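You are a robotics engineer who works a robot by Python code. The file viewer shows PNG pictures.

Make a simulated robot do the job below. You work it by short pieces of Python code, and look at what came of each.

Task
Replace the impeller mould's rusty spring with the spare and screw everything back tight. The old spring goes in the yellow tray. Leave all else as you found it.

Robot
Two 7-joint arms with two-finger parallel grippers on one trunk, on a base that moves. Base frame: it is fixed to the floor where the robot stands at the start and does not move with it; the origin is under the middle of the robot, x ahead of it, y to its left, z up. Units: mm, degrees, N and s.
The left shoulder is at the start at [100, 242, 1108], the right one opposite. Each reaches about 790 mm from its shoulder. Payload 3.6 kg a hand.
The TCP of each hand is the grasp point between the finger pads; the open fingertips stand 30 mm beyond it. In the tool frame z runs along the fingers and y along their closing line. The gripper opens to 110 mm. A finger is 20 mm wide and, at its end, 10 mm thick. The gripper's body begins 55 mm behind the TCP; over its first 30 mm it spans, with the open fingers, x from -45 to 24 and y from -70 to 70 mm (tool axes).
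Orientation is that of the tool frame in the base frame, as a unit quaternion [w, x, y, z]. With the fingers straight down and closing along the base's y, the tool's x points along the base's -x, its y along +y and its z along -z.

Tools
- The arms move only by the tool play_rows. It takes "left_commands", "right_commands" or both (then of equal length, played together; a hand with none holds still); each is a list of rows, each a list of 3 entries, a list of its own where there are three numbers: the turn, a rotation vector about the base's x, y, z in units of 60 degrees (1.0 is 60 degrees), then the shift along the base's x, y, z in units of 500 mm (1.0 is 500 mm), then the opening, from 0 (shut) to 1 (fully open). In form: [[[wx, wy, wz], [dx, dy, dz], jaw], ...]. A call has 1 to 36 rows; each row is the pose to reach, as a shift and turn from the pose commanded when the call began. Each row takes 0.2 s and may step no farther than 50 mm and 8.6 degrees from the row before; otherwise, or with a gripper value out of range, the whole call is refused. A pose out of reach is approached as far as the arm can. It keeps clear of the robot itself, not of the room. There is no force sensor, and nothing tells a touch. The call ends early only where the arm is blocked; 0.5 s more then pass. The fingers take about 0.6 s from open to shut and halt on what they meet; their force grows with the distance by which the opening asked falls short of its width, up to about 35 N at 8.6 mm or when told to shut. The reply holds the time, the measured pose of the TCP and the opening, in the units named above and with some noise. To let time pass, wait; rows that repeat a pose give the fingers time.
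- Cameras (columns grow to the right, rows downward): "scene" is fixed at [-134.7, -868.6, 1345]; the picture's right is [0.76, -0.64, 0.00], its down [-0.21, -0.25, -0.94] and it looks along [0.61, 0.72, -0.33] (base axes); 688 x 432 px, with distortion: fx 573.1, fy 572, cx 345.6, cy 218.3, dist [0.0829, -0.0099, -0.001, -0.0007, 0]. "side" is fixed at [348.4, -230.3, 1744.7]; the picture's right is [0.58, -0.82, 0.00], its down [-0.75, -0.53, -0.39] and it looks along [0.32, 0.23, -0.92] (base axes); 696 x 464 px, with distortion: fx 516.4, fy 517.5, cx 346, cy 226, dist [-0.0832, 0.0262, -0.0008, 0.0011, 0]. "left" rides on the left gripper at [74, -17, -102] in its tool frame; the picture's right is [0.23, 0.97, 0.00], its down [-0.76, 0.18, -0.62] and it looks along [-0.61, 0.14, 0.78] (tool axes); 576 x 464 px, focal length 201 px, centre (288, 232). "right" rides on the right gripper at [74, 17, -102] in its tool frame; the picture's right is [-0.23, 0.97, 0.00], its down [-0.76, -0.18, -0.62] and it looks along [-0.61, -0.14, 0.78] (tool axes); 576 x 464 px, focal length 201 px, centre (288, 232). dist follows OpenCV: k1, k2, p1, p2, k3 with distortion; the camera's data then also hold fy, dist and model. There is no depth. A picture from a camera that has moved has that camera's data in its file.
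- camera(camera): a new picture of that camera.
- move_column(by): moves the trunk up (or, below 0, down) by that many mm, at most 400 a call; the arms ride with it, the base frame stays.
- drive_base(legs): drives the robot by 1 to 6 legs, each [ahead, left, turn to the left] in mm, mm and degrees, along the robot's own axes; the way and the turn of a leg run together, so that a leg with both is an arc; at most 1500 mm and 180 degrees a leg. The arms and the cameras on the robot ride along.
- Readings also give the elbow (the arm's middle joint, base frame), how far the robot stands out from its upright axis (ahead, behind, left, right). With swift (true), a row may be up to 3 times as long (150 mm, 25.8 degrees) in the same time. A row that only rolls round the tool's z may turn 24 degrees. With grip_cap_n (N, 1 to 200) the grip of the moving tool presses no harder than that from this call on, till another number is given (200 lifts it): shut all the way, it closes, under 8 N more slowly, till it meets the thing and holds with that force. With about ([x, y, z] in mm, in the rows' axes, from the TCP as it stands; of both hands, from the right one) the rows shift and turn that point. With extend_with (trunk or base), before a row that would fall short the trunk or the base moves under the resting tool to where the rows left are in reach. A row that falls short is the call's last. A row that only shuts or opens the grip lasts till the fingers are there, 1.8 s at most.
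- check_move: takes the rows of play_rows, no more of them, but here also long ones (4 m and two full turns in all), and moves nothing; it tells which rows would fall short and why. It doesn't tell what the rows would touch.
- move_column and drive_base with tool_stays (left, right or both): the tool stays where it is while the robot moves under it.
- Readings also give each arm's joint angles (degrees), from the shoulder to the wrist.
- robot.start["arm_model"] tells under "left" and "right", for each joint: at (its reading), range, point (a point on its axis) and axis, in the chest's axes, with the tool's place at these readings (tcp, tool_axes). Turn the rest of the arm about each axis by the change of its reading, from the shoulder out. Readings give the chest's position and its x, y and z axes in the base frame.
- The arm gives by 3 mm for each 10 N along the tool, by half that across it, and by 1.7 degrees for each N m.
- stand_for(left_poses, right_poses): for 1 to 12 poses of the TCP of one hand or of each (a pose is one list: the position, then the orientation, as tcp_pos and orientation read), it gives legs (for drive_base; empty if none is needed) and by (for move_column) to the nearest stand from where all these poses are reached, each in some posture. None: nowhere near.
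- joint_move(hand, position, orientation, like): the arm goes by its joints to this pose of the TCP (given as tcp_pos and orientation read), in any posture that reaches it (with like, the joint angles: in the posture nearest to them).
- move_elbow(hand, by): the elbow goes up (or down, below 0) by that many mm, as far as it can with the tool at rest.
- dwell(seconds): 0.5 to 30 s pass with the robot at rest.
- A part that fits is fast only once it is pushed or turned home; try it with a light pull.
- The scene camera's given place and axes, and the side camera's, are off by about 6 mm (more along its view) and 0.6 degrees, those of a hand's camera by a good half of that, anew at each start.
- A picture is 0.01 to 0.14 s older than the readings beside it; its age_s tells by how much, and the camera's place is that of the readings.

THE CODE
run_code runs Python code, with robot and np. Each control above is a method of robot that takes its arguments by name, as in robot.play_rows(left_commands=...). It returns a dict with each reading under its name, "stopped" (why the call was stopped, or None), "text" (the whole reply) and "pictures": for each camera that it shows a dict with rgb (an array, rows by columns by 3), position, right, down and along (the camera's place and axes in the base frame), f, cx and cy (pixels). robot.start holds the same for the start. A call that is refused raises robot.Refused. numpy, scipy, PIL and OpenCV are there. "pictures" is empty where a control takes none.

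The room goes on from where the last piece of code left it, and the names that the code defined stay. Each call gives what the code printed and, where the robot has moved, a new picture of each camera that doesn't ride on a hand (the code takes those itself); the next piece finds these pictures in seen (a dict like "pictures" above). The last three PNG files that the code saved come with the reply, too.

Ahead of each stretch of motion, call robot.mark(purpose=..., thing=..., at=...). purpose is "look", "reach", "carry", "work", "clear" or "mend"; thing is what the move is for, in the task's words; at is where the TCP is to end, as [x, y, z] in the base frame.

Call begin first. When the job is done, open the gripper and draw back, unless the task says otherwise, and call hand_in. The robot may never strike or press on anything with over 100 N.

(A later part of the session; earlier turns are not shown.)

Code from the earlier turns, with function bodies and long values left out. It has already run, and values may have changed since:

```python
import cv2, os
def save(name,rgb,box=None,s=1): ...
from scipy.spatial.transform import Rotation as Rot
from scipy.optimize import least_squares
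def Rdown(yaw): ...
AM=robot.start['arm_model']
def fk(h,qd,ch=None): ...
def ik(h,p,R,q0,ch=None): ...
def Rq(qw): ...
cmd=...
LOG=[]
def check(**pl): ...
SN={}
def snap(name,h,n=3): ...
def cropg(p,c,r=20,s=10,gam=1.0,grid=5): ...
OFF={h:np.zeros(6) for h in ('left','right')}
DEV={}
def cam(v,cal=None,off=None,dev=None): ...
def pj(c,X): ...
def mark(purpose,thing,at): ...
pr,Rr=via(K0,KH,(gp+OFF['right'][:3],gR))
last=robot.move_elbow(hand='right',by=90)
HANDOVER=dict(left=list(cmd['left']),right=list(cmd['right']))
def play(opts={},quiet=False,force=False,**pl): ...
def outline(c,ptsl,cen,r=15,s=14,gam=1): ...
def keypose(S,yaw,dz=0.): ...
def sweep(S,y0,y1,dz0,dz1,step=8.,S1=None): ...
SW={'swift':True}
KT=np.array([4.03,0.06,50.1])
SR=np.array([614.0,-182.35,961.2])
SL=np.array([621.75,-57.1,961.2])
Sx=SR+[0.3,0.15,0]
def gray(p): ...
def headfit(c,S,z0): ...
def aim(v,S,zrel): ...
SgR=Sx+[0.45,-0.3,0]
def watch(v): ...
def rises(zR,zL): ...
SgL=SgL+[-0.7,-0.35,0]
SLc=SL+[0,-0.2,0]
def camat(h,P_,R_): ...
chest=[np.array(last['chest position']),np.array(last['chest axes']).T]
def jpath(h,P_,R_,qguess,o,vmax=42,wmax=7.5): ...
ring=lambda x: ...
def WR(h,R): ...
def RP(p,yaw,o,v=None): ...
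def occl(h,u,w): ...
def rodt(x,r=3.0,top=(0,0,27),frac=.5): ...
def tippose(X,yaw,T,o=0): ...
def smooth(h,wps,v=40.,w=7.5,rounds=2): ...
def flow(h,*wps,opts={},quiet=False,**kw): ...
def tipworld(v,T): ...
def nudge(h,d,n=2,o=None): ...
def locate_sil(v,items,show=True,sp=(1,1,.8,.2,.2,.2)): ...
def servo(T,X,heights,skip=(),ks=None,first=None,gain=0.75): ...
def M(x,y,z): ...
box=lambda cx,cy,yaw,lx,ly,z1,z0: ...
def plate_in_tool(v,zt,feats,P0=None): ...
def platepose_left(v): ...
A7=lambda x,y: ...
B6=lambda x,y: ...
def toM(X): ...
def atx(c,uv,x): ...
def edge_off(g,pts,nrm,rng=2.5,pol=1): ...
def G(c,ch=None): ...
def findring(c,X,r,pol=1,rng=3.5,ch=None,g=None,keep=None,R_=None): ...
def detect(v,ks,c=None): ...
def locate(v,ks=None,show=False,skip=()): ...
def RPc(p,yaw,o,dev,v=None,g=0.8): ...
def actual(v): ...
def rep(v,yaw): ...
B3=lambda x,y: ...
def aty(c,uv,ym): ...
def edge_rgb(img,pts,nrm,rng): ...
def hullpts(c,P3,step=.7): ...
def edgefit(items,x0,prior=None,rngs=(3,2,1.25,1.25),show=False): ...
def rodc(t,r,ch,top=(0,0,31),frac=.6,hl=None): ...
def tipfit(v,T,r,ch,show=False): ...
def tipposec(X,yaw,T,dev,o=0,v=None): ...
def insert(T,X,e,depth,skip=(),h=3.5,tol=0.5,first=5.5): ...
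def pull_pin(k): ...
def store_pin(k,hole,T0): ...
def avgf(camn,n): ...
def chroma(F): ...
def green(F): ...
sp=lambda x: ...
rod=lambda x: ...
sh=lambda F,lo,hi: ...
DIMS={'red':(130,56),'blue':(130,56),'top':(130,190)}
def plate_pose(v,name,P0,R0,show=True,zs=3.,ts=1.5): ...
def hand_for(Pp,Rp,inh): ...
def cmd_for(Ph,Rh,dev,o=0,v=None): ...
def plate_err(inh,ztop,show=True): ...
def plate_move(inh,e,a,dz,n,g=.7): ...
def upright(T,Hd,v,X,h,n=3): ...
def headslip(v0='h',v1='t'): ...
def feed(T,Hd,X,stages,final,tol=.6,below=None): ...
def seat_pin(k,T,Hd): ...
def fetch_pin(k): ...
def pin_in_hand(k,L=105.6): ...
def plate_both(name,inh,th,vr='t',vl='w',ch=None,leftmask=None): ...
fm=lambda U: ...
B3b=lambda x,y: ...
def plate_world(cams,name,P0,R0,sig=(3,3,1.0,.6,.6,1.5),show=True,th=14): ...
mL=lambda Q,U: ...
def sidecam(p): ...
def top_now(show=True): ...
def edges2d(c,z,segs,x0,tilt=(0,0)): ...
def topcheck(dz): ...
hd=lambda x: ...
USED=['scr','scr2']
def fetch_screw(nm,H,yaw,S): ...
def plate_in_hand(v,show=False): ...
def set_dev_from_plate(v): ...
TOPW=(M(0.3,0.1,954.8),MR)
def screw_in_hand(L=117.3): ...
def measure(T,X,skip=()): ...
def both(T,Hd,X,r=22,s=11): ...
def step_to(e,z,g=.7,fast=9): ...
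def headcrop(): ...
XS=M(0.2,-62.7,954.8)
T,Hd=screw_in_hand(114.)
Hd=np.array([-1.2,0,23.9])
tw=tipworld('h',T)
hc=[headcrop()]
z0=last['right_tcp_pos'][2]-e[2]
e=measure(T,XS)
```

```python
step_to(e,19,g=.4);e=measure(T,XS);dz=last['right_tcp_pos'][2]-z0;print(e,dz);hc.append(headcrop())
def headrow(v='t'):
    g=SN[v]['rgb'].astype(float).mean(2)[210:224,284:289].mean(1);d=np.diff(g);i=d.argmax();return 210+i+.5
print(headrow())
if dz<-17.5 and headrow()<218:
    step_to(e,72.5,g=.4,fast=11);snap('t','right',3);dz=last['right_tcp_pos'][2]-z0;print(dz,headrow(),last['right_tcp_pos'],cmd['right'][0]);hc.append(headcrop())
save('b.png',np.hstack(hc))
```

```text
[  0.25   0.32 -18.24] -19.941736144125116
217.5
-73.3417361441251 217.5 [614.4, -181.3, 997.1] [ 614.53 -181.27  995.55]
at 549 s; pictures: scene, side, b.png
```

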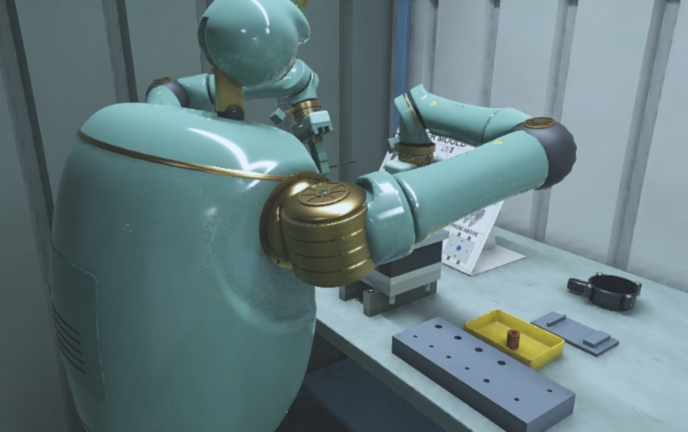

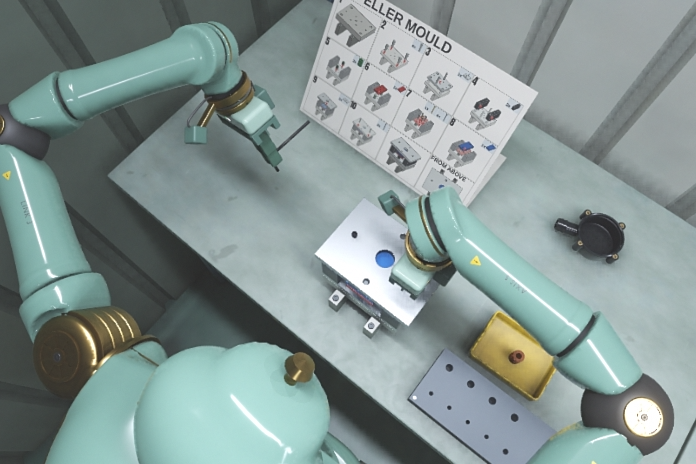

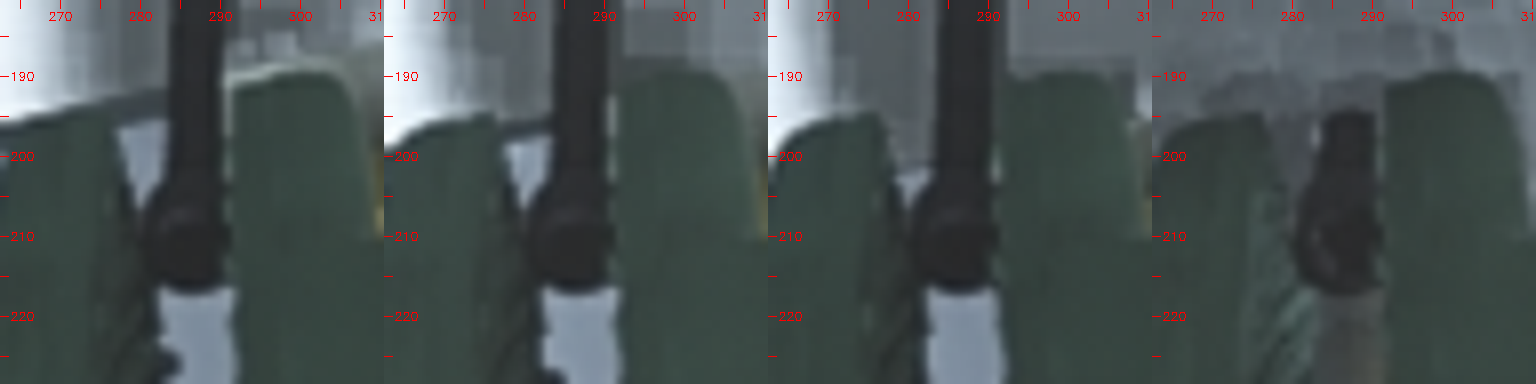

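```python
nudge('right',[0,0,-8.3],3);print(last['right_tcp_pos'],cmd['right'][0])
p,R,o=cmd['right']
mark('clear','right screw',p+[0,0,30])
play(quiet=True,right=[(p,R,16),(p+[0,0,1],R,22),(p+[0,0,10],R,26),(p+[0,0,28],R,30)])
snap('t','right',4);snap('w','left',4);locate('w',skip=USED);set_dev_from_plate('t');print(DEV['t'])
S5=np.r_[XS[:2],966.2]
save('a.png',np.hstack([outline(cam('t'),[hd(S5)],pj(cam('t'),S5)[0],20,12),outline(cam('w'),[hd(S5)],pj(cam('w'),S5)[0],20,12)]))
save('b.png',SN['R8']['rgb'])
print({k:v for k,v in SN['R8'].items() if k!='rgb'})
print(last['right_joints'] if 'right_joints' in last else list(last))
```

```text
[613.9, -181.1, 988.8] [ 614.53 -181.27  987.25]
[ 0.33 -0.94  1.03  0.22 -0.03 -0.13]
{'position': array([ 565. , -466.7, 1009.8]), 'right': array([-0.61,  0.45, -0.65]), 'down': array([-0.69,  0.1 ,  0.72]), 'along': array([0.39, 0.89, 0.25]), 'f': 200.9, 'cx': 288.0, 'cy': 232.0, 'age_s': 0.039, 'hand': 'right', 'cmd': None, 'tcp': array([ 615.9, -354.7, 1036.8]), 'R': Rotation.from_matrix(array([[ 0.43, -0.53,  0.73],
                            [-0.72,  0.29,  0.63],
                            [-0.55, -0.79, -0.26]])), 'w': 30.6}
['stopped', 'text', 'time', 'left_tcp_pos', 'left_orientation', 'left_width', 'left_joint angles', 'left_elbow', 'right_tcp_pos', 'right_orientation', 'right_width', 'right_joint angles', 'right_elbow', "right joints allow a turn about the tool's z of", 'trunk travel left (down, up)', 'robot x, y, heading', 'stands out', 'chest position', 'chest axes', 'pictures']
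at 552 s; pictures: scene, side, a.png, b.png
```

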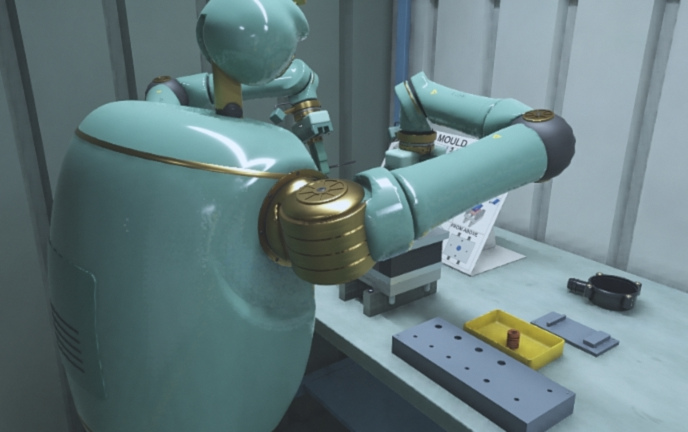

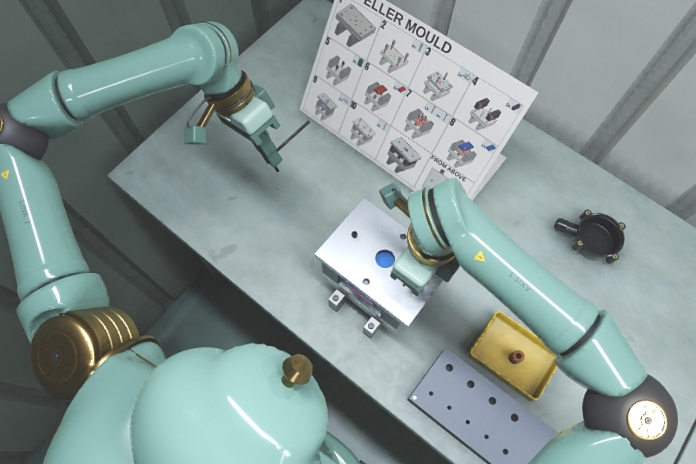

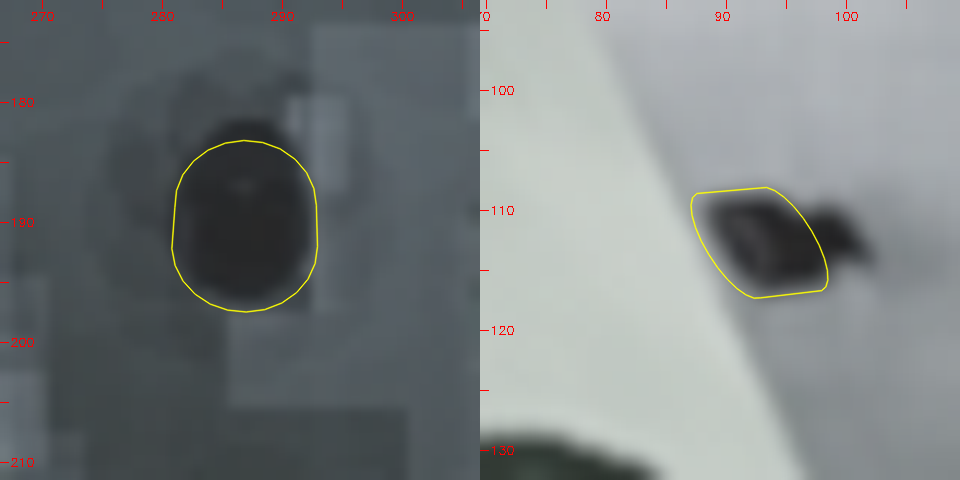

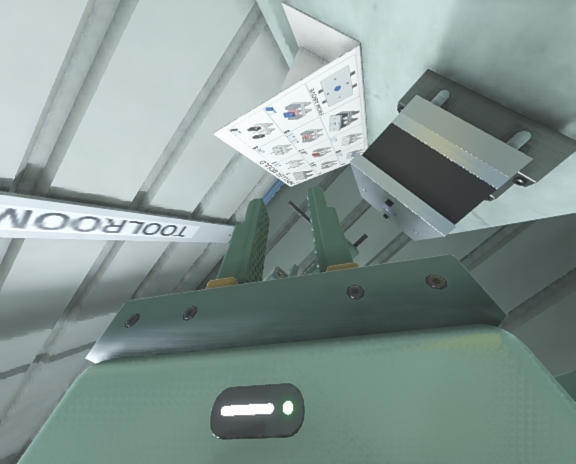

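```python
print(last['right_joint angles'],last['left_joint angles'],last['right_elbow'],last['chest position'],chest[0])
PW,RW=SN['R8']['tcp'].copy(),SN['R8']['R']
print(HANDOVER,Rr.as_matrix())
qg=[61,59,-52,118,-44,30,13]
print(fk('right',np.array(qg))[0],fk('right',np.array(qg))[2])
path,q1,e=jpath('right',PW,RW,qg,30);print(q1,e,len(path))
q0=np.array(last['right_joint angles'])
for i,(p,R,o) in enumerate(path):
    print(p.round(),'tip',(p+R.apply([0,0,30])).round(),'cam',(p+R.apply([74,17,-102])).round(),'z',R.apply([0,0,1]).round(2))
print([fk('right',q0+(q1-q0)*s)[2].round() for s in np.linspace(0,1,6)])
print(np.array(AM['right']['range']))
```

```text
[115.7, 18.4, -87.8, 99.7, -115.3, 115.9, -43.3] [125.7, 65.3, -101.9, 104.0, 150.4, -96.9, 57.6] [546.5, -458.8, 1181.9] [230.6, -147.9, 1113.9] [ 231.1 -147.9 1111.4]
{'left': [array([ 604.67, -218.4 , 1054.53]), Rotation.from_matrix(array([[-0.91,  0.42,  0.  ],
                            [ 0.42,  0.91,  0.  ],
                            [ 0.  ,  0.  , -1.  ]])), 0.0], 'right': [array([ 650.16, -263.45, 1039.55]), Rotation.from_matrix(array([[ 0.97, -0.  ,  0.26],
                            [-0.26,  0.  ,  0.97],
                            [-0.  , -1.  ,  0.  ]])), 0.0]} [[ 0.97 -0.    0.26]
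 [-0.26  0.    0.97]
 [-0.   -1.    0.  ]]
[ 648.29 -259.74 1042.85] [ 395.51 -645.39 1000.36]
[ 69.35  86.35 -61.16 143.54  43.97 -24.1    0.3 ] 0.017190209599660722 26
[ 602. -179. 1010.] tip [ 599. -176.  980.] cam [ 632. -116. 1117.] z [-0.09  0.1  -0.99]
[ 590. -176. 1008.] tip [ 585. -170.  979.] cam [ 628. -124. 1118.] z [-0.16  0.2  -0.97]
[ 577. -173. 1010.] tip [ 570. -163.  982.] cam [ 625. -134. 1121.] z [-0.24  0.31 -0.92]
[ 566. -170. 1014.] tip [ 557. -157.  988.] cam [ 623. -144. 1125.] z [-0.29  0.41 -0.87]
[ 556. -167. 1020.] tip [ 546. -152.  997.] cam [ 622. -155. 1129.] z [-0.34  0.5  -0.8 ]
[ 548. -166. 1029.] tip [ 537. -148. 1008.] cam [ 622. -166. 1133.] z [-0.38  0.59 -0.71]
[ 542. -165. 1040.] tip [ 530. -145. 1021.] cam [ 623. -179. 1137.] z [-0.4   0.68 -0.62]
[ 538. -165. 1050.] tip [ 526. -143. 1034.] cam [ 625. -191. 1140.] z [-0.4   0.74 -0.54]
[ 536. -167. 1063.] tip [ 524. -143. 1050.] cam [ 627. -206. 1142.] z [-0.39  0.81 -0.43]
[ 536. -170. 1076.] tip [ 525. -144. 1066.] cam [ 631. -222. 1143.] z [-0.37  0.87 -0.33]
[ 538. -174. 1087.] tip [ 528. -147. 1080.] cam [ 634. -236. 1144.] z [-0.33  0.91 -0.24]
[ 543. -180. 1099.] tip [ 534. -152. 1095.] cam [ 638. -253. 1142.] z [-0.28  0.95 -0.15]
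[ 548. -187. 1108.] tip [ 542. -158. 1106.] cam [ 641. -269. 1139.] z [-0.22  0.97 -0.07]
[ 556. -196. 1117.] tip [ 552. -166. 1117.] cam [ 644. -287. 1135.] z [-0.14  0.99  0.  ]
[ 564. -205. 1123.] tip [ 562. -175. 1125.] cam [ 646. -303. 1129.] z [-0.06  1.    0.05]
[ 574. -217. 1128.] tip [ 575. -187. 1131.] cam [ 647. -321. 1121.] z [0.03 0.99 0.1 ]
[ 583. -228. 1129.] tip [ 587. -198. 1133.] cam [ 646. -337. 1113.] z [0.12 0.98 0.13]
[ 592. -240. 1128.] tip [ 599. -211. 1132.] cam [ 645. -353. 1103.] z [0.21 0.97 0.14]
[ 602. -254. 1124.] tip [ 611. -226. 1128.] cam [ 641. -371. 1091.] z [0.31 0.94 0.14]
[ 610. -268. 1118.] tip [ 621. -240. 1122.] cam [ 636. -386. 1080.] z [0.4  0.91 0.12]
[ 617. -283. 1109.] tip [ 631. -257. 1111.] cam [ 628. -403. 1067.] z [0.49 0.87 0.09]
[ 621. -297. 1098.] tip [ 638. -272. 1099.] cam [ 619. -417. 1055.] z [0.56 0.83 0.04]
[ 623. -311. 1085.] tip [ 642. -287. 1085.] cam [ 609. -430. 1043.] z [ 0.62  0.79 -0.02]
[ 624. -327. 1069.] tip [ 644. -305. 1066.] cam [ 594. -445. 1030.] z [ 0.67  0.73 -0.1 ]
[ 621. -341. 1053.] tip [ 642. -320. 1048.] cam [ 580. -456. 1019.] z [ 0.71  0.68 -0.18]
[ 616. -355. 1037.] tip [ 638. -336. 1029.] cam [ 564. -467. 1009.] z [ 0.73  0.63 -0.26]
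[array([ 547., -461., 1176.]), array([ 528., -531., 1129.]), array([ 487., -593., 1090.]), array([ 429., -644., 1069.]), array([ 361., -680., 1069.]), array([ 295., -699., 1094.])]
[[ -66.  170.]
 [ -23.  147.]
 [-147.  147.]
 [   2.  144.]
 [-164.  164.]
 [-164.  164.]
 [-172.  172.]]
at 552 s; pictures: none, as the robot has not moved
```

```python
PW=HANDOVER['right'][0]-Rr.apply([0,0,118]);print(PW)
for qg in ([61,59,-52,118,-44,30,13],[80,60,-70,120,-60,40,20],[90,55,-75,115,-80,45,30]):
    q1,e=ik('right',PW,Rr,qg);print(q1,e,fk('right',q1)[2])
    q2,e=ik('right',HANDOVER['right'][0],Rr,q1);print('   ',q2,e,fk('right',q2)[2])
path,q1,e=jpath('right',PW,Rr,[80,60,-70,120,-60,40,20],30);print(q1,e,len(path))
for i,(p,R,o) in enumerate(path):
    print(p.round(),'tip',(p+R.apply([0,0,30])).round(),'cam',(p+R.apply([74,17,-102])).round(),'z',R.apply([0,0,1]).round(2))
print([fk('right',q0+(q1-q0)*s)[2].round() for s in np.linspace(0,1,6)])
```

```text
[ 619.62 -377.43 1039.55]
[ 46.62  78.47 -40.55 115.48 -22.7   49.48 -15.09] 0.0039052137198155685 [ 312.45 -691.56 1052.34]
    [ 66.62  61.19 -59.17 117.3  -35.73  29.02   6.69] 0.004275115555539075 [ 396.95 -651.11 1017.56]
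[ 63.35  80.98 -59.77 115.48 -15.69  48.94 -21.07] 0.005990383061436528 [ 315.32 -693.84 1071.67]
    [ 76.36  63.3  -71.24 117.31 -21.1   26.74  -4.93] 0.0030804609863178617 [ 400.88 -656.1  1042.16]
[ 66.77  81.26 -63.58 115.48 -14.62  48.91 -22.02] 0.008215591246361759 [ 315.83 -694.07 1074.66]
    [ 78.18  63.56 -73.46 117.31 -18.45  26.5   -7.15] 0.0028084664508239736 [ 401.6  -656.69 1046.41]
[ 63.35  80.98 -59.77 115.48 -15.69  48.94 -21.07] 0.005990383061436528 18
[ 607. -187. 1008.] tip [ 604. -184.  978.] cam [ 640. -122. 1112.] z [-0.1   0.08 -0.99]
[ 600. -192. 1002.] tip [ 595. -187.  973.] cam [ 645. -138. 1109.] z [-0.18  0.17 -0.97]
[ 593. -197.  999.] tip [ 586. -189.  971.] cam [ 649. -155. 1105.] z [-0.26  0.26 -0.93]
[ 587. -203.  997.] tip [ 578. -192.  971.] cam [ 654. -173. 1102.] z [-0.32  0.36 -0.88]
[ 582. -209.  998.] tip [ 571. -195.  973.] cam [ 658. -191. 1098.] z [-0.37  0.45 -0.81]
[ 579. -215.  999.] tip [ 567. -199.  977.] cam [ 662. -209. 1095.] z [-0.4   0.53 -0.75]
[ 576. -222. 1002.] tip [ 564. -203.  982.] cam [ 667. -230. 1091.] z [-0.42  0.62 -0.67]
[ 575. -230. 1005.] tip [ 563. -209.  988.] cam [ 671. -251. 1086.] z [-0.42  0.69 -0.59]
[ 576. -239. 1010.] tip [ 564. -216.  995.] cam [ 675. -273. 1081.] z [-0.4   0.77 -0.5 ]
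[ 577. -250. 1014.] tip [ 566. -225. 1002.] cam [ 678. -297. 1076.] z [-0.37  0.83 -0.42]
[ 580. -261. 1019.] tip [ 570. -235. 1009.] cam [ 681. -320. 1070.] z [-0.33  0.88 -0.34]
[ 584. -274. 1024.] tip [ 576. -246. 1016.] cam [ 682. -345. 1064.] z [-0.27  0.93 -0.26]
[ 589. -288. 1028.] tip [ 583. -260. 1022.] cam [ 683. -369. 1057.] z [-0.2   0.96 -0.19]
[ 595. -305. 1032.] tip [ 592. -275. 1028.] cam [ 682. -396. 1050.] z [-0.11  0.99 -0.13]
[ 601. -321. 1035.] tip [ 600. -292. 1033.] cam [ 680. -421. 1043.] z [-0.03  1.   -0.08]
[ 607. -339. 1038.] tip [ 609. -309. 1036.] cam [ 676. -446. 1036.] z [ 0.06  1.   -0.04]
[ 614. -359. 1039.] tip [ 619. -329. 1039.] cam [ 671. -472. 1029.] z [ 0.17  0.99 -0.01]
[ 620. -377. 1040.] tip [ 627. -348. 1040.] cam [ 665. -495. 1023.] z [0.26 0.97 0.  ]
[array([ 547., -461., 1176.]), array([ 531., -525., 1123.]), array([ 494., -584., 1079.]), array([ 439., -633., 1053.]), array([ 377., -670., 1050.]), array([ 315., -694., 1072.])]
at 552 s; pictures: none, as the robot has not moved
```

```python
print(OFF,SL,SR,SgL,SLc,Sx,SgR)
n=len(path)
pathR=[(p+[0,0,42*np.sin(np.pi*((i+1)/n)**.6)],R,o) for i,(p,R,o) in enumerate(path)]
for p,R,o in pathR[:10]: print(p.round(),[(p+R.apply([0,s*25,30])).round() for s in(-1,1)])
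pl=keypose(SLc,60,5+12)
pathL=smooth('left',[(pl[0]+[4,40,22],Rot.from_euler('x',-4,degrees=True)*Rdown(52),0),(pl[0]+[0,0,10],pl[1],0),(pl[0],pl[1],0,6)],rounds=1)
print(len(pathL))
for p,R,o in pathL: print(p.round(),(p+R.apply(KT)).round())
m=max(n,len(pathL)+6)
PL=[tuple(cmd['left'])]*(m-len(pathL))+pathL;PR=pathR+[pathR[-1]]*(m-n)
print(check(left=PL,right=PR))
```

```text
{'left': array([-0.86, -0.74,  1.57,  0.04, -0.01,  0.04]), 'right': array([ 0.09,  0.68,  0.53,  0.11,  0.04, -0.01])} [621.75 -57.1  961.2 ] [ 614.   -182.35  961.2 ] [621.65 -57.55 961.2 ] [621.75 -57.3  961.2 ] [ 614.3 -182.2  961.2] [ 614.75 -182.5   961.2 ]
[ 607. -187. 1030.] [array([ 579., -182., 1003.]), array([ 629., -186.,  998.])]
[ 600. -192. 1034.] [array([ 570., -185., 1010.]), array([ 619., -189., 1000.])]
[ 593. -197. 1036.] [array([ 562., -187., 1015.]), array([ 609., -192., 1001.])]
[ 587. -203. 1038.] [array([ 555., -189., 1021.]), array([ 601., -195., 1002.])]
[ 582. -209. 1039.] [array([ 550., -192., 1027.]), array([ 593., -198., 1003.])]
[ 579. -215. 1041.] [array([ 546., -195., 1032.]), array([ 588., -202., 1005.])]
[ 576. -222. 1043.] [array([ 545., -200., 1038.]), array([ 583., -207., 1007.])]
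[ 575. -230. 1045.] [array([ 545., -206., 1044.]), array([ 581., -213., 1010.])]
[ 576. -239. 1046.] [array([ 547., -213., 1050.]), array([ 580., -220., 1013.])]
[ 577. -250. 1048.] [array([ 551., -222., 1055.]), array([ 581., -228., 1016.])]
13
[ 639.  114. 1032.] [636.  95. 986.]
[ 637.   98. 1034.] [635.  80. 987.]
[ 636.   82. 1036.] [635.  66. 989.]
[ 635.   66. 1038.] [634.  52. 990.]
[ 634.   50. 1040.] [633.  37. 992.]
[ 632.   35. 1042.] [631.  23. 994.]
[ 631.   19. 1045.] [630.   9. 995.]
[ 630.    3. 1047.] [628.  -5. 997.]
[ 628.  -14. 1047.] [626. -21. 997.]
[ 627.  -33. 1043.] [624. -38. 993.]
[ 625.  -48. 1037.] [623. -52. 987.]
[ 625.  -53. 1032.] [623. -57. 982.]
[ 625.  -53. 1027.] [623. -57. 977.]
every row is in reach
at 552 s; pictures: scene, side
```

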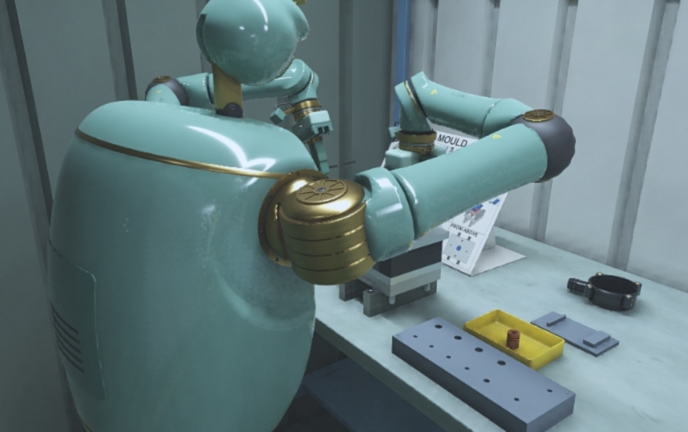

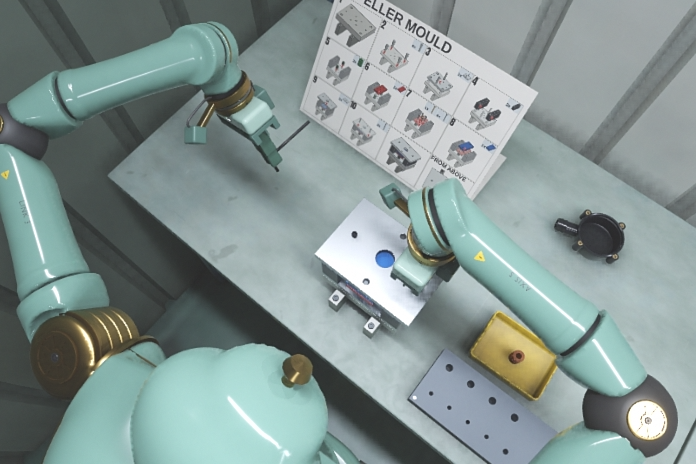

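```python
mark('reach','left screw',pl[0])
play(left=PL,right=PR)
snap('w','right',6);snap('t','left',6)
save('a.png',SN['w']['rgb']);save('b.png',SN['t']['rgb'])
```

```text
left cmd [ 624.7  -53.1 1026.7] err [-0.5 -0.1  1.1] ang [0.1 0.2 0. ] w 4.4 q [145, 22, -122, 104, 151, -85, 149] elb [484, 187, 1294]
right cmd [ 619.6 -377.4 1039.5] err [-0.4 -0.1  0.9] ang [ 0.3  0.2 -0.4] w 30.3 q [32, 74, -22, 116, -32, 51, -6] elb [311, -688, 1023]
at 556 s; pictures: scene, side, a.png, b.png
```

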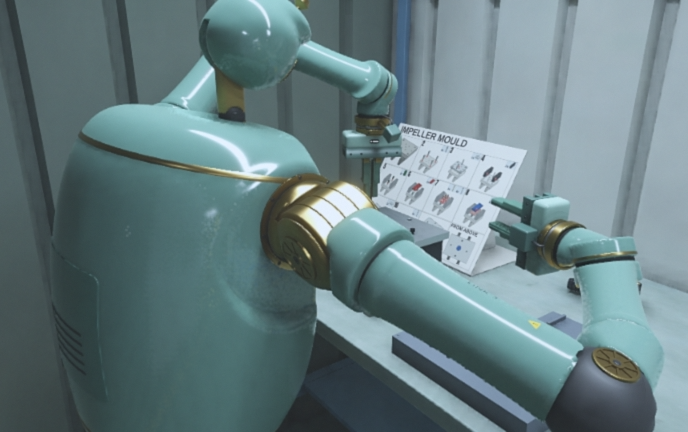

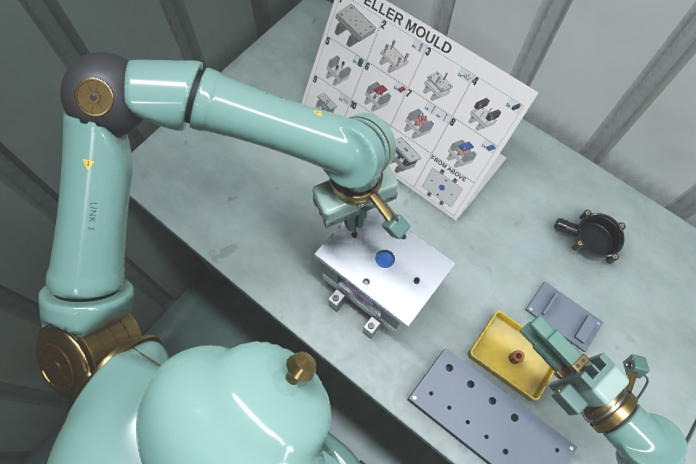

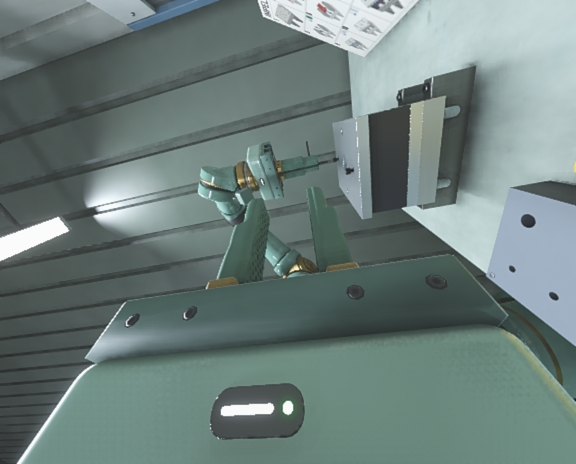

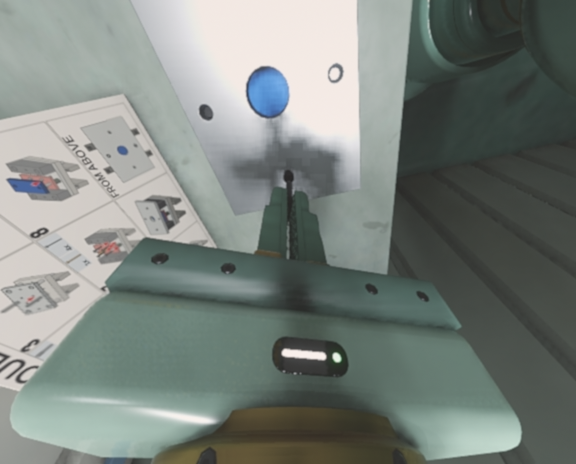

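```python
SN['W0']=SN['w'];DEV['W0']=np.zeros(6)
# calibrate the watcher on the top plate's outline
def platebox(z1=954.8,z0=940.8):
    lx,ly=DIMS['top'];return np.array([TOPW[0]+TOPW[1].apply([a*lx/2,b*ly/2,z-954.8]) for a in(-1,1) for b in(-1,1) for z in(z0,z1)])
c=cam('W0');print(DIMS,c['position'])
S5L=np.r_[SL[:2],965.5];S5R=np.r_[SR[:2],965.5]
save('a.png',np.hstack([outline(c,[platebox(),hd(S5L),hd(S5R)],(352,168),56,5),cropg(c,(342,164),20,14)]))
ct=cam('t',dev=np.zeros(6));save('b.png',np.hstack([outline(ct,[hd(S5L)],(288,180),20,12),cropg(ct,(288,180),20,12)]))
print(aim('t',SL,12.5))
```

```text
{'red': (130, 56), 'blue': (130, 56), 'top': (130, 188)} [ 665.56 -488.49 1021.95]
(array([ 0.78, -0.42]), array([-0.03, -0.88]))
at 556 s; pictures: a.png, b.png
```

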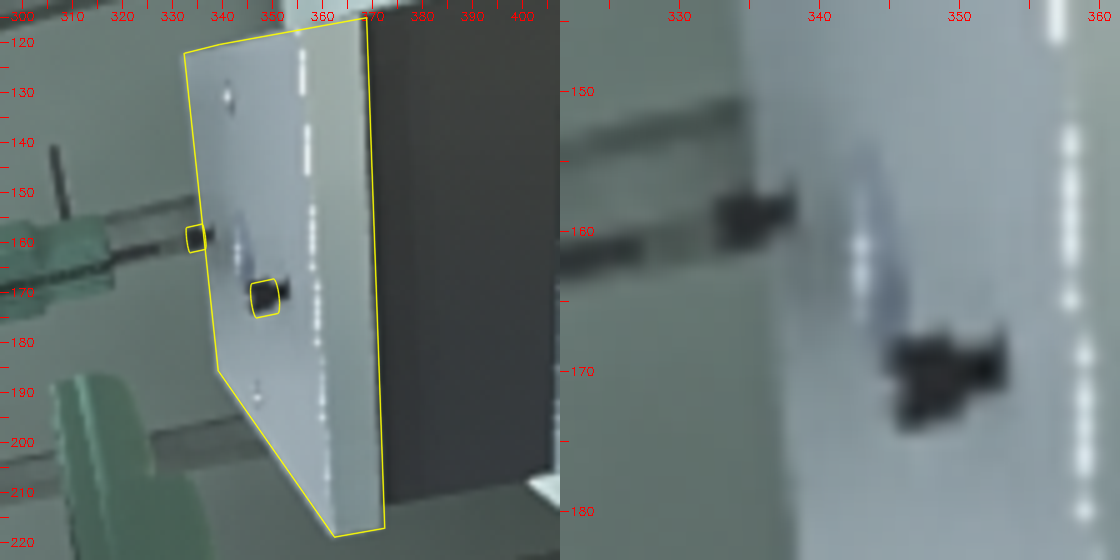

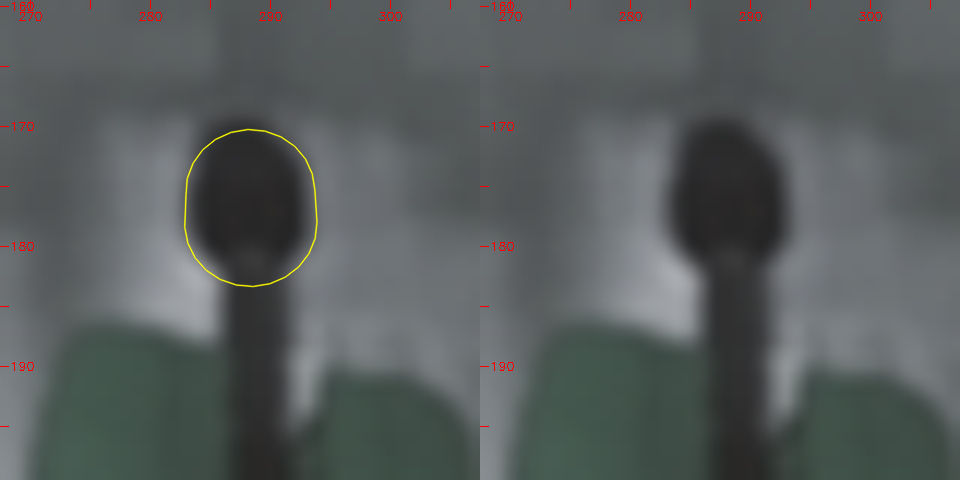

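```python
from scipy.ndimage import map_coordinates,gaussian_filter
def wshift(p):
    ref=SN['W0']
    def nm(p):
        g=gray(p);d=np.median(g[130:200,378:402]);b=np.median(g[130:200,363:368]);return np.clip((g-d)/(b-d),0,.8).astype(np.float32)
    a,b=gaussian_filter(nm(ref),1),gaussian_filter(nm(p),1)
    mask=np.zeros(a.shape,np.uint8);poly=np.array([[369,115],[372,216],[406,207],[410,104]]);cv2.polylines(mask,[poly],True,1,7)
    ys,xs=np.nonzero(mask)
    return least_squares(lambda d:map_coordinates(b,[ys+d[1],xs+d[0]],order=1)-a[ys,xs],[0.01,0.01],loss='soft_l1',f_scale=.1).x
def watch(v):
    c=dict(cam('W0'));c['rgb']=SN[v]['rgb'];d=wshift(SN[v]);c['cx']+=d[0];c['cy']+=d[1];c['shift']=d;return c
WL=[]
def rises(zR,zL,new=True):
    if new: snap('w','right',6)
    c=watch('w');a=headfit(c,SR,961.2+zR);b=headfit(c,SL,961.2+zL);WL.append(cropg(c,(342,164),14,10))
    return np.round([a[0]-961.2,b[0]-961.2],2),np.round(c['shift'],2)
print(rises(4.5,4.5,False),rises(4.5,4.5),rises(4,4))
```

```text
(array([5.17, 4.93]), array([-0.,  0.])) (array([5.18, 4.93]), array([ 0., -0.])) (array([5.19, 5.39]), array([-0.,  0.]))
at 556 s; pictures: none, as the robot has not moved
```

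```python
A=np.array([621.95,-57.75,961.2])
mark('work','left screw',keypose(A,60,1.3)[0])
play(left=[keypose(A,60,12),keypose(A,60,8.5),keypose(A,60,6.5)])
snap('t','left',6);print(aim('t',SL,1.5),rises(5,5))
ct=cam('t',dev=np.zeros(6));save('b.png',np.hstack([cropg(ct,(288,180),20,12),cropg(watch('w'),(336,160),16,15)]))
```

```text
left cmd [ 624.9  -53.6 1016.2] err [-1.3  0.3  1.8] ang [0.1 0.2 0. ] w 4.4 q [144, 22, -122, 105, 149, -84, 150] elb [488, 187, 1289]
(array([ 0.88, -0.39]), array([-0.1 , -0.95])) (array([5.05, 5.21]), array([-0.43,  0.49]))
at 557 s; pictures: scene, side, b.png
```

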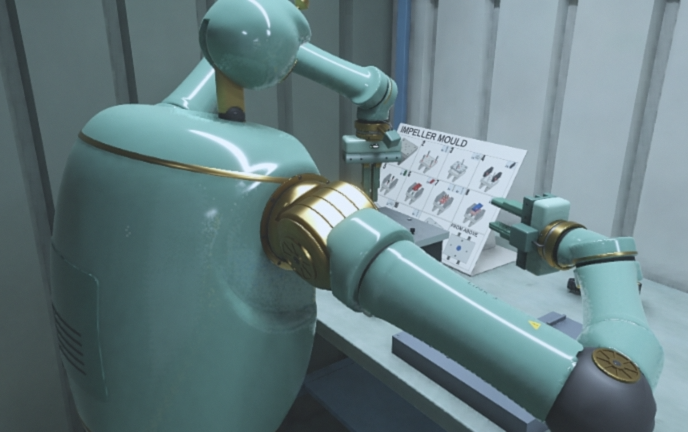

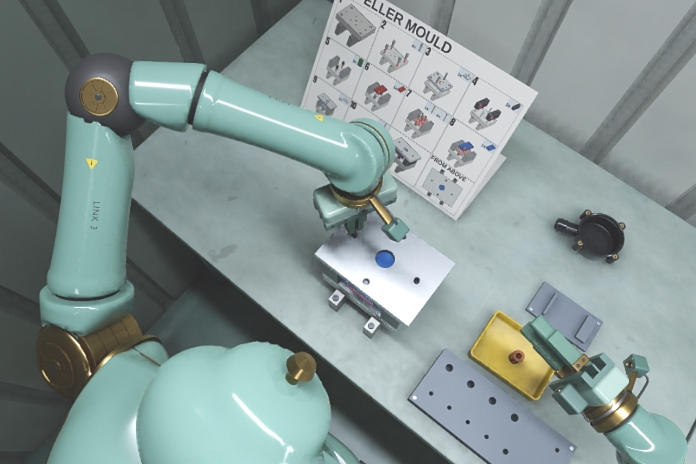

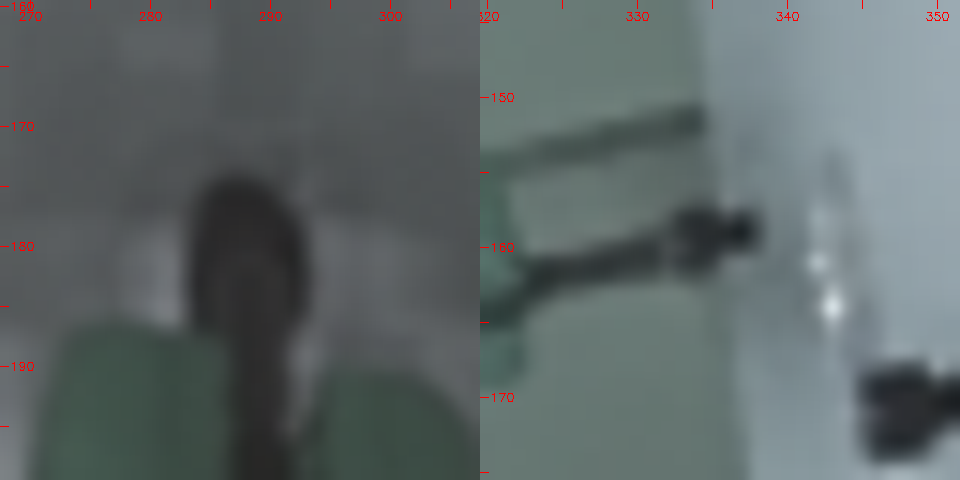

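```python
A2=A+[0.35,-0.3,0];CL=np.array([622.1,-57.35,961.2])
def tipz(): return round(float((np.array(last['left_tcp_pos'])+Rq(last['left_orientation']).apply(KT))[2]-961.2),2)
def tipxy(): return (np.array(last['left_tcp_pos'])+Rq(last['left_orientation']).apply(KT))[:2].round(2)
play(left=[keypose(A2,60,5),keypose(A2,60,3.2),keypose(A2,58,1.6)]+sweep(A2,58,-12,1.6,1.1,7.,CL))
print(tipz(),tipxy(),rises(5,5));snap('t','left',4)
ct=cam('t',dev=np.zeros(6));save('b.png',np.hstack([cropg(ct,(288,180),20,12),cropg(watch('w'),(336,160),16,15)]))
```

```text
left cmd [ 626.9  -57.5 1010.8] err [-1.7 -0.4  4.5] ang [ 0.1 -0.5  0.3] w 4.4 q [130, 27, -105, 104, 143, -99, 92] elb [515, 211, 1233]
3.97 [621.67 -56.96] (array([5.02, 6.78]), array([-0.53,  0.42]))
at 560 s; pictures: scene, side, b.png
```

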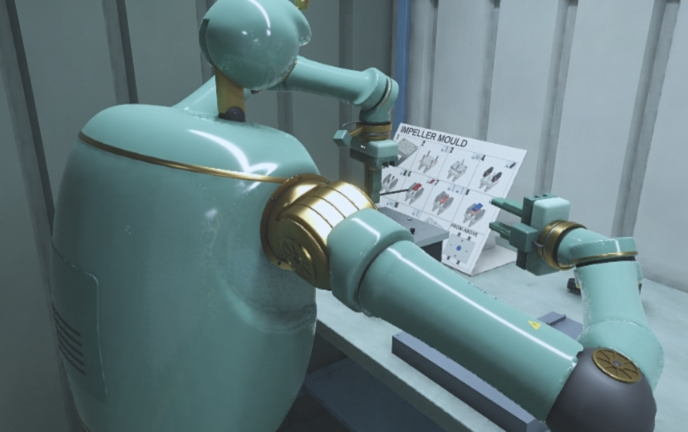

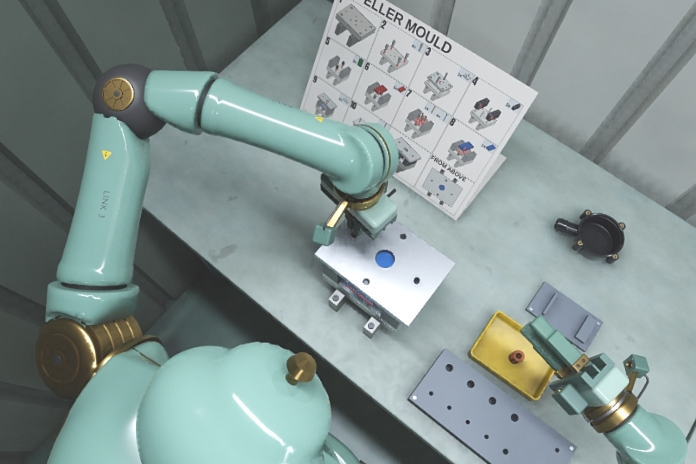

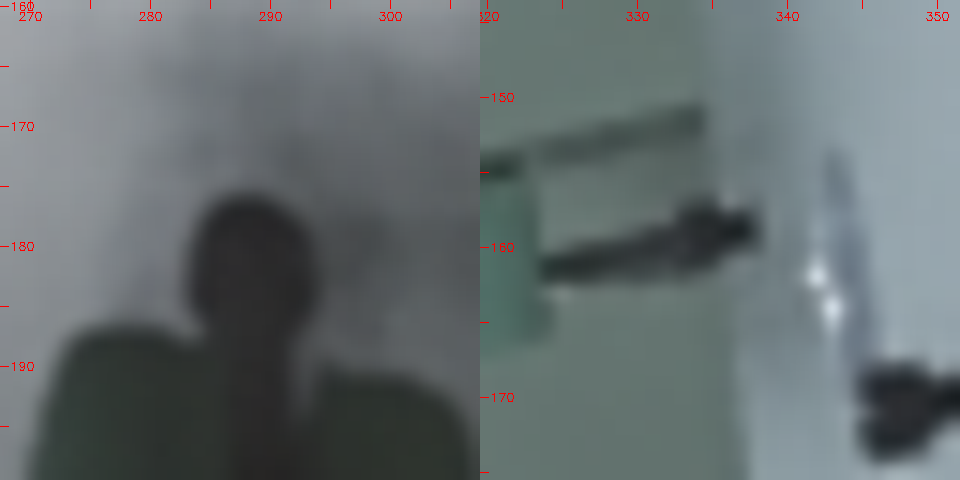

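```python
play(left=sweep(CL,-12,-122,1.1,1.1,8.4,CL+[.15,.1,0]))
print(tipz(),tipxy(),rises(5,5));snap('t','left',4);print(aim('t',SL,-.5))
ct=cam('t',dev=np.zeros(6));save('b.png',np.hstack([cropg(ct,(288,180),20,12),cropg(watch('w'),(336,160),16,15)]))
```

```text
left cmd [ 620.9  -59.9 1010.8] err [-1.3 -1.1  3.7] ang [-0.2 -0.1 -0. ] w 4.4 q [110, 28, -81, 106, 143, -125, 1] elb [536, 214, 1149]
3.19 [621.88 -57.79] (array([5.03, 6.91]), array([-0.49,  0.16]))
(array([ 1.29, -0.38]), array([0.36, 1.3 ]))
at 563 s; pictures: scene, side, b.png
```

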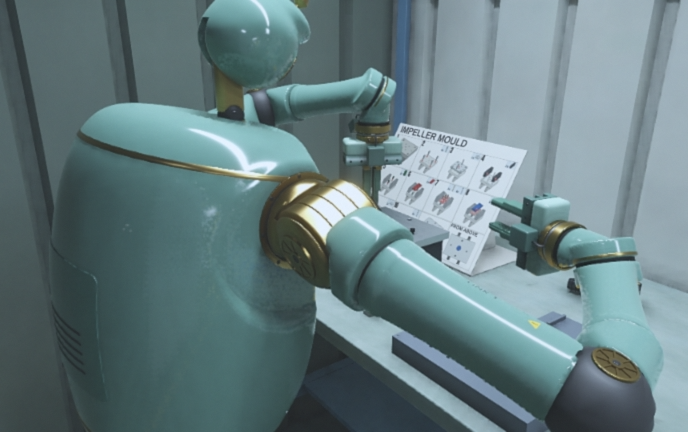

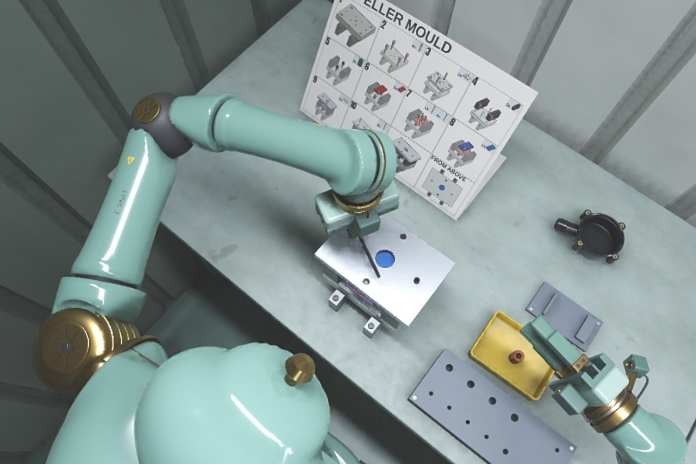

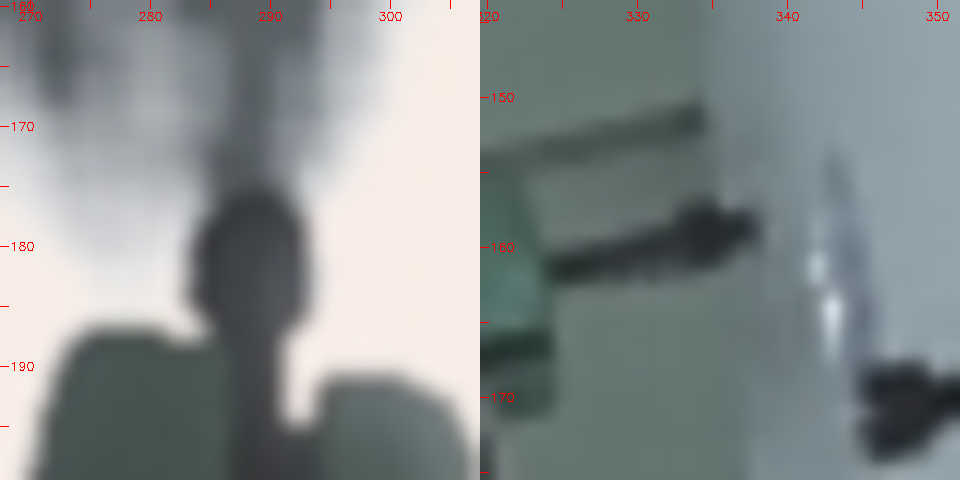

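```python
def yawof(R):
    x=R.apply([-1,0,0]);return np.degrees(np.arctan2(x[1],x[0]))
prev=None
for i,(c_,r) in enumerate(LOG):
    p,R,o=c_['left']
    if prev is not None and np.allclose(prev,p): continue
    prev=p
    tc=p+OFF['left'][:3]+R.apply(KT)
    if tc[2]<975 and (np.linalg.norm(tc[:2]-SL[:2])<5 or np.linalg.norm(tc[:2]-SR[:2])<5):
        Rm=Rq(r['left_orientation']);tm=np.array(r['left_tcp_pos'])+Rm.apply(KT);S=SL if tc[1]>-100 else SR
        print(i,round(r['time'],1),'L' if tc[1]>-100 else 'R','yaw',round(yawof(R)),round(yawof(Rm)-yawof(R),1),'cmd',(tc-S).round(1),'meas',(tm-S).round(1),r['left_width'])
```

```text
11 24.8 R yaw -170 -0.1 cmd [-0.4 -0.3 12.2] meas [ 0.5  0.2 11.6] 4.4
12 26.2 R yaw 120 -0.0 cmd [-0.4 -0.3  8.2] meas [-1.6  0.4  8.3] 4.4
13 27.9 R yaw 120 -0.0 cmd [ 0.1 -0.  -2.9] meas [-0.7 -0.1 -1.9] 4.4
14 28.3 R yaw 120 -0.0 cmd [ 0.1 -0.  -4.4] meas [-0.6 -0.3 -4.9] 4.4
15 29.5 R yaw 130 0.0 cmd [ 0.1 -0.  -4.4] meas [-0.3 -0.8 -3.7] 4.4
16 30.5 R yaw 142 -0.1 cmd [ 0.1 -0.  -4.4] meas [-1.  -0.5 -3.9] 4.4
17 31.7 R yaw 156 0.2 cmd [ 0.1 -0.  -4.4] meas [-0.6 -0.3 -4.4] 4.4
18 33.0 R yaw -180 359.8 cmd [ 0.1 -0.  -4.3] meas [ 0.4  0.3 -3.7] 4.4
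19 35.5 R yaw -60 0.3 cmd [ 0.1 -0.  -3.6] meas [ 0.2 -1.  -4.4] 4.4
20 37.8 R yaw 60 0.4 cmd [ 0.1 -0.  -3.1] meas [ 0.4 -1.5 -3.6] 4.4
21 42.1 R yaw 60 0.0 cmd [ 0.1 -0.   7.1] meas [0.3 0.  7. ] 4.4
22 43.4 R yaw 60 0.0 cmd [ 0.9 -0.5 -3.7] meas [-0.1 -1.1 -3.7] 4.4
23 45.1 R yaw 120 0.3 cmd [ 0.1 -0.  -3.6] meas [ 0.4  0.7 -1.7] 4.4
24 49.6 R yaw 60 0.0 cmd [-0.2 -0.2 -2.9] meas [ 0.7  0.2 -2.1] 4.4
25 53.9 R yaw 60 0.0 cmd [ 0.9 -0.5  8.1] meas [0.7 0.1 7.2] 4.4
26 55.1 R yaw 60 0.0 cmd [ 0.6 -0.3 -2.3] meas [ 0.9 -0.1 -2.6] 4.4
27 60.0 R yaw 60 0.2 cmd [-0.2 -0.2 -1.3] meas [ 0.3 -0.2 -0.9] 4.4
28 64.2 R yaw 60 -0.3 cmd [ 0.6 -0.3  9.1] meas [-0.6 -0.8  9.4] 4.4
29 65.4 R yaw 60 0.1 cmd [ 0.1 -0.9 -1.6] meas [ 0.3  0.4 -1.2] 4.4
30 70.1 R yaw 60 0.3 cmd [-0.2 -0.2 -0.6] meas [ 0.9 -0.5  1.1] 4.4
31 74.3 R yaw 60 -0.1 cmd [ 0.1 -0.9  9.8] meas [ 0.2 -0.3 10.2] 4.4
32 75.5 R yaw 60 0.3 cmd [-0.  -1.9 -0.1] meas [-1.2 -1.2  3.2] 4.4
33 80.4 R yaw 60 0.2 cmd [-0.2 -0.2  0.9] meas [-0.3  0.7  1.4] 4.4
34 84.7 R yaw 60 -0.3 cmd [-0.  -1.9 11.3] meas [-0.5 -1.2 10.6] 4.4
35 85.9 R yaw 60 -0.1 cmd [ 0.7 -0.4  1. ] meas [-1.2 -0.2  1.7] 4.4
36 90.8 R yaw 60 0.1 cmd [-0.2 -0.2  2. ] meas [-0.4  0.7  2.1] 4.4
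37 95.1 R yaw 60 -0.3 cmd [ 0.7 -0.4 12.4] meas [ 0.8 -0.3 11.3] 4.4
38 96.3 R yaw 60 0.0 cmd [ 0.5 -0.3  1.3] meas [0.  1.  0.8] 4.4
39 101.2 R yaw 60 0.3 cmd [-0.2 -0.2  2.3] meas [-1.5 -1.1  3.7] 4.4
41 106.1 L yaw 60 -0.1 cmd [ 0.4 -0.3  7.1] meas [2.3 0.1 6.5] 4.4
42 107.5 L yaw 60 0.3 cmd [-0.3 -0.6 -3.7] meas [-1.   0.1 -4.1] 4.4
43 108.5 L yaw 75 -0.4 cmd [-0.3 -0.6 -3.7] meas [-0.5  0.9 -3. ] 4.4
44 109.9 L yaw 95 0.3 cmd [-0.3 -0.6 -3.7] meas [-0.5  0.3 -3.5] 4.4
45 111.6 L yaw 120 0.1 cmd [-0.3 -0.6 -3.7] meas [-0.6  0.7 -4.2] 4.4
46 115.3 L yaw 60 0.3 cmd [-0.2 -0.4 -2.9] meas [ 0.3  0.7 -2.4] 4.4
47 119.6 L yaw 60 -0.1 cmd [-0.3 -0.6  7.5] meas [-0.9 -0.4  7.7] 4.4
48 120.8 L yaw 60 0.1 cmd [ 0.  -0.8 -2.9] meas [-1.1  1.  -2.2] 4.4
49 125.7 L yaw 60 0.4 cmd [-0.2 -0.4 -1.9] meas [-0.2 -0.6 -1.6] 4.4
50 129.9 L yaw 60 -0.3 cmd [ 0.  -0.8  8.5] meas [-0.6 -0.8  9. ] 4.4
51 130.9 L yaw 60 0.2 cmd [-0.  -0.8 -1.9] meas [0.1 0.2 0.8] 4.4
52 135.9 L yaw 60 -0.3 cmd [-0.2 -0.4 -0.9] meas [-0.6  0.6  1.9] 4.4
53 140.1 L yaw 60 -0.3 cmd [-0.  -0.8  9.5] meas [-0.2  0.7  8.1] 4.4
54 141.1 L yaw 60 0.1 cmd [ 0.1 -0.9 -0.9] meas [ 0.9 -0.8  2.9] 4.4
55 146.0 L yaw 60 0.0 cmd [-0.2 -0.4  0.1] meas [-0.2  0.3  2.1] 4.4
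56 150.3 L yaw 60 0.2 cmd [ 0.1 -0.9 10.5] meas [ 0.3 -0.3 10.6] 4.4
57 151.4 L yaw 60 0.2 cmd [ 0.1 -0.8  0.1] meas [ 0.1 -1.2  3.7] 4.4
58 156.3 L yaw 60 -0.1 cmd [-0.2 -0.4  1.1] meas [-0.4 -1.2  3.8] 4.4
59 160.5 L yaw 60 0.1 cmd [ 0.1 -0.8 11.5] meas [-0.1  0.  12.1] 4.4
60 161.9 L yaw 60 0.3 cmd [-0.1 -0.7  1.1] meas [-0.6 -0.4  3.6] 4.4
61 166.7 L yaw 60 0.3 cmd [-0.2 -0.4  2.1] meas [-0.9 -0.7  3.7] 4.4
294 556.8 L yaw 60 0.0 cmd [ 0.2 -0.7  6.5] meas [-0.4  0.5  6.7] 4.4
295 559.8 L yaw -12 0.3 cmd [ 0.3 -0.3  1.1] meas [-0.1  0.1  4. ] 4.4
296 562.9 L yaw -122 -0.0 cmd [ 0.5 -0.2  1.1] meas [ 0.1 -0.7  3.2] 4.4
at 563 s; pictures: none, as the robot has not moved
```

```python
play(SW,left=sweep(CL+[.15,.1,0],-122,-300,1.1,0.8,15.,CL));print(tipz(),tipxy())
def windback(S,z0,ztop,S1,y0=-300,y1=60):
    up=[keypose(S,y0,z0+(ztop+6-z0)*.5),keypose(S,y0+1,ztop+6)]
    return up+sweep(S,y0+1,y1,ztop+6,ztop+6,22.,S1)[:-1]+[keypose(S1,y1,ztop+5),keypose(S1,y1,ztop+3)]
play(SW,left=windback(CL,.8,4.6,A2))
snap('t','left',6);print(tipz(),tipxy(),rises(5,4),aim('t',SL,3.5))
ct=cam('t',dev=np.zeros(6));save('b.png',np.hstack([cropg(ct,(288,180),20,12),cropg(watch('w'),(336,160),16,15)]))
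```

```text
left cmd [ 625.   -53.2 1010.5] err [-0.2 -1.1  3.3] ang [-0.   0.3  0.3] w 4.4 q [98, 25, -66, 105, 151, -147, -162] elb [543, 202, 1094]
2.51 [622.53 -57.78]
left cmd [ 625.2  -53.9 1017.3] err [-1.4 -2.   0.6] ang [0.2 0.1 0.2] w 4.4 q [145, 21, -123, 104, 150, -82, 148] elb [485, 184, 1294]
6.59 [621.64 -59.19] (array([4.75, 3.68]), array([-0.34,  0.47])) (array([-0.33,  0.38]), array([-0.16,  0.47]))
at 570 s; pictures: scene, side, b.png
```

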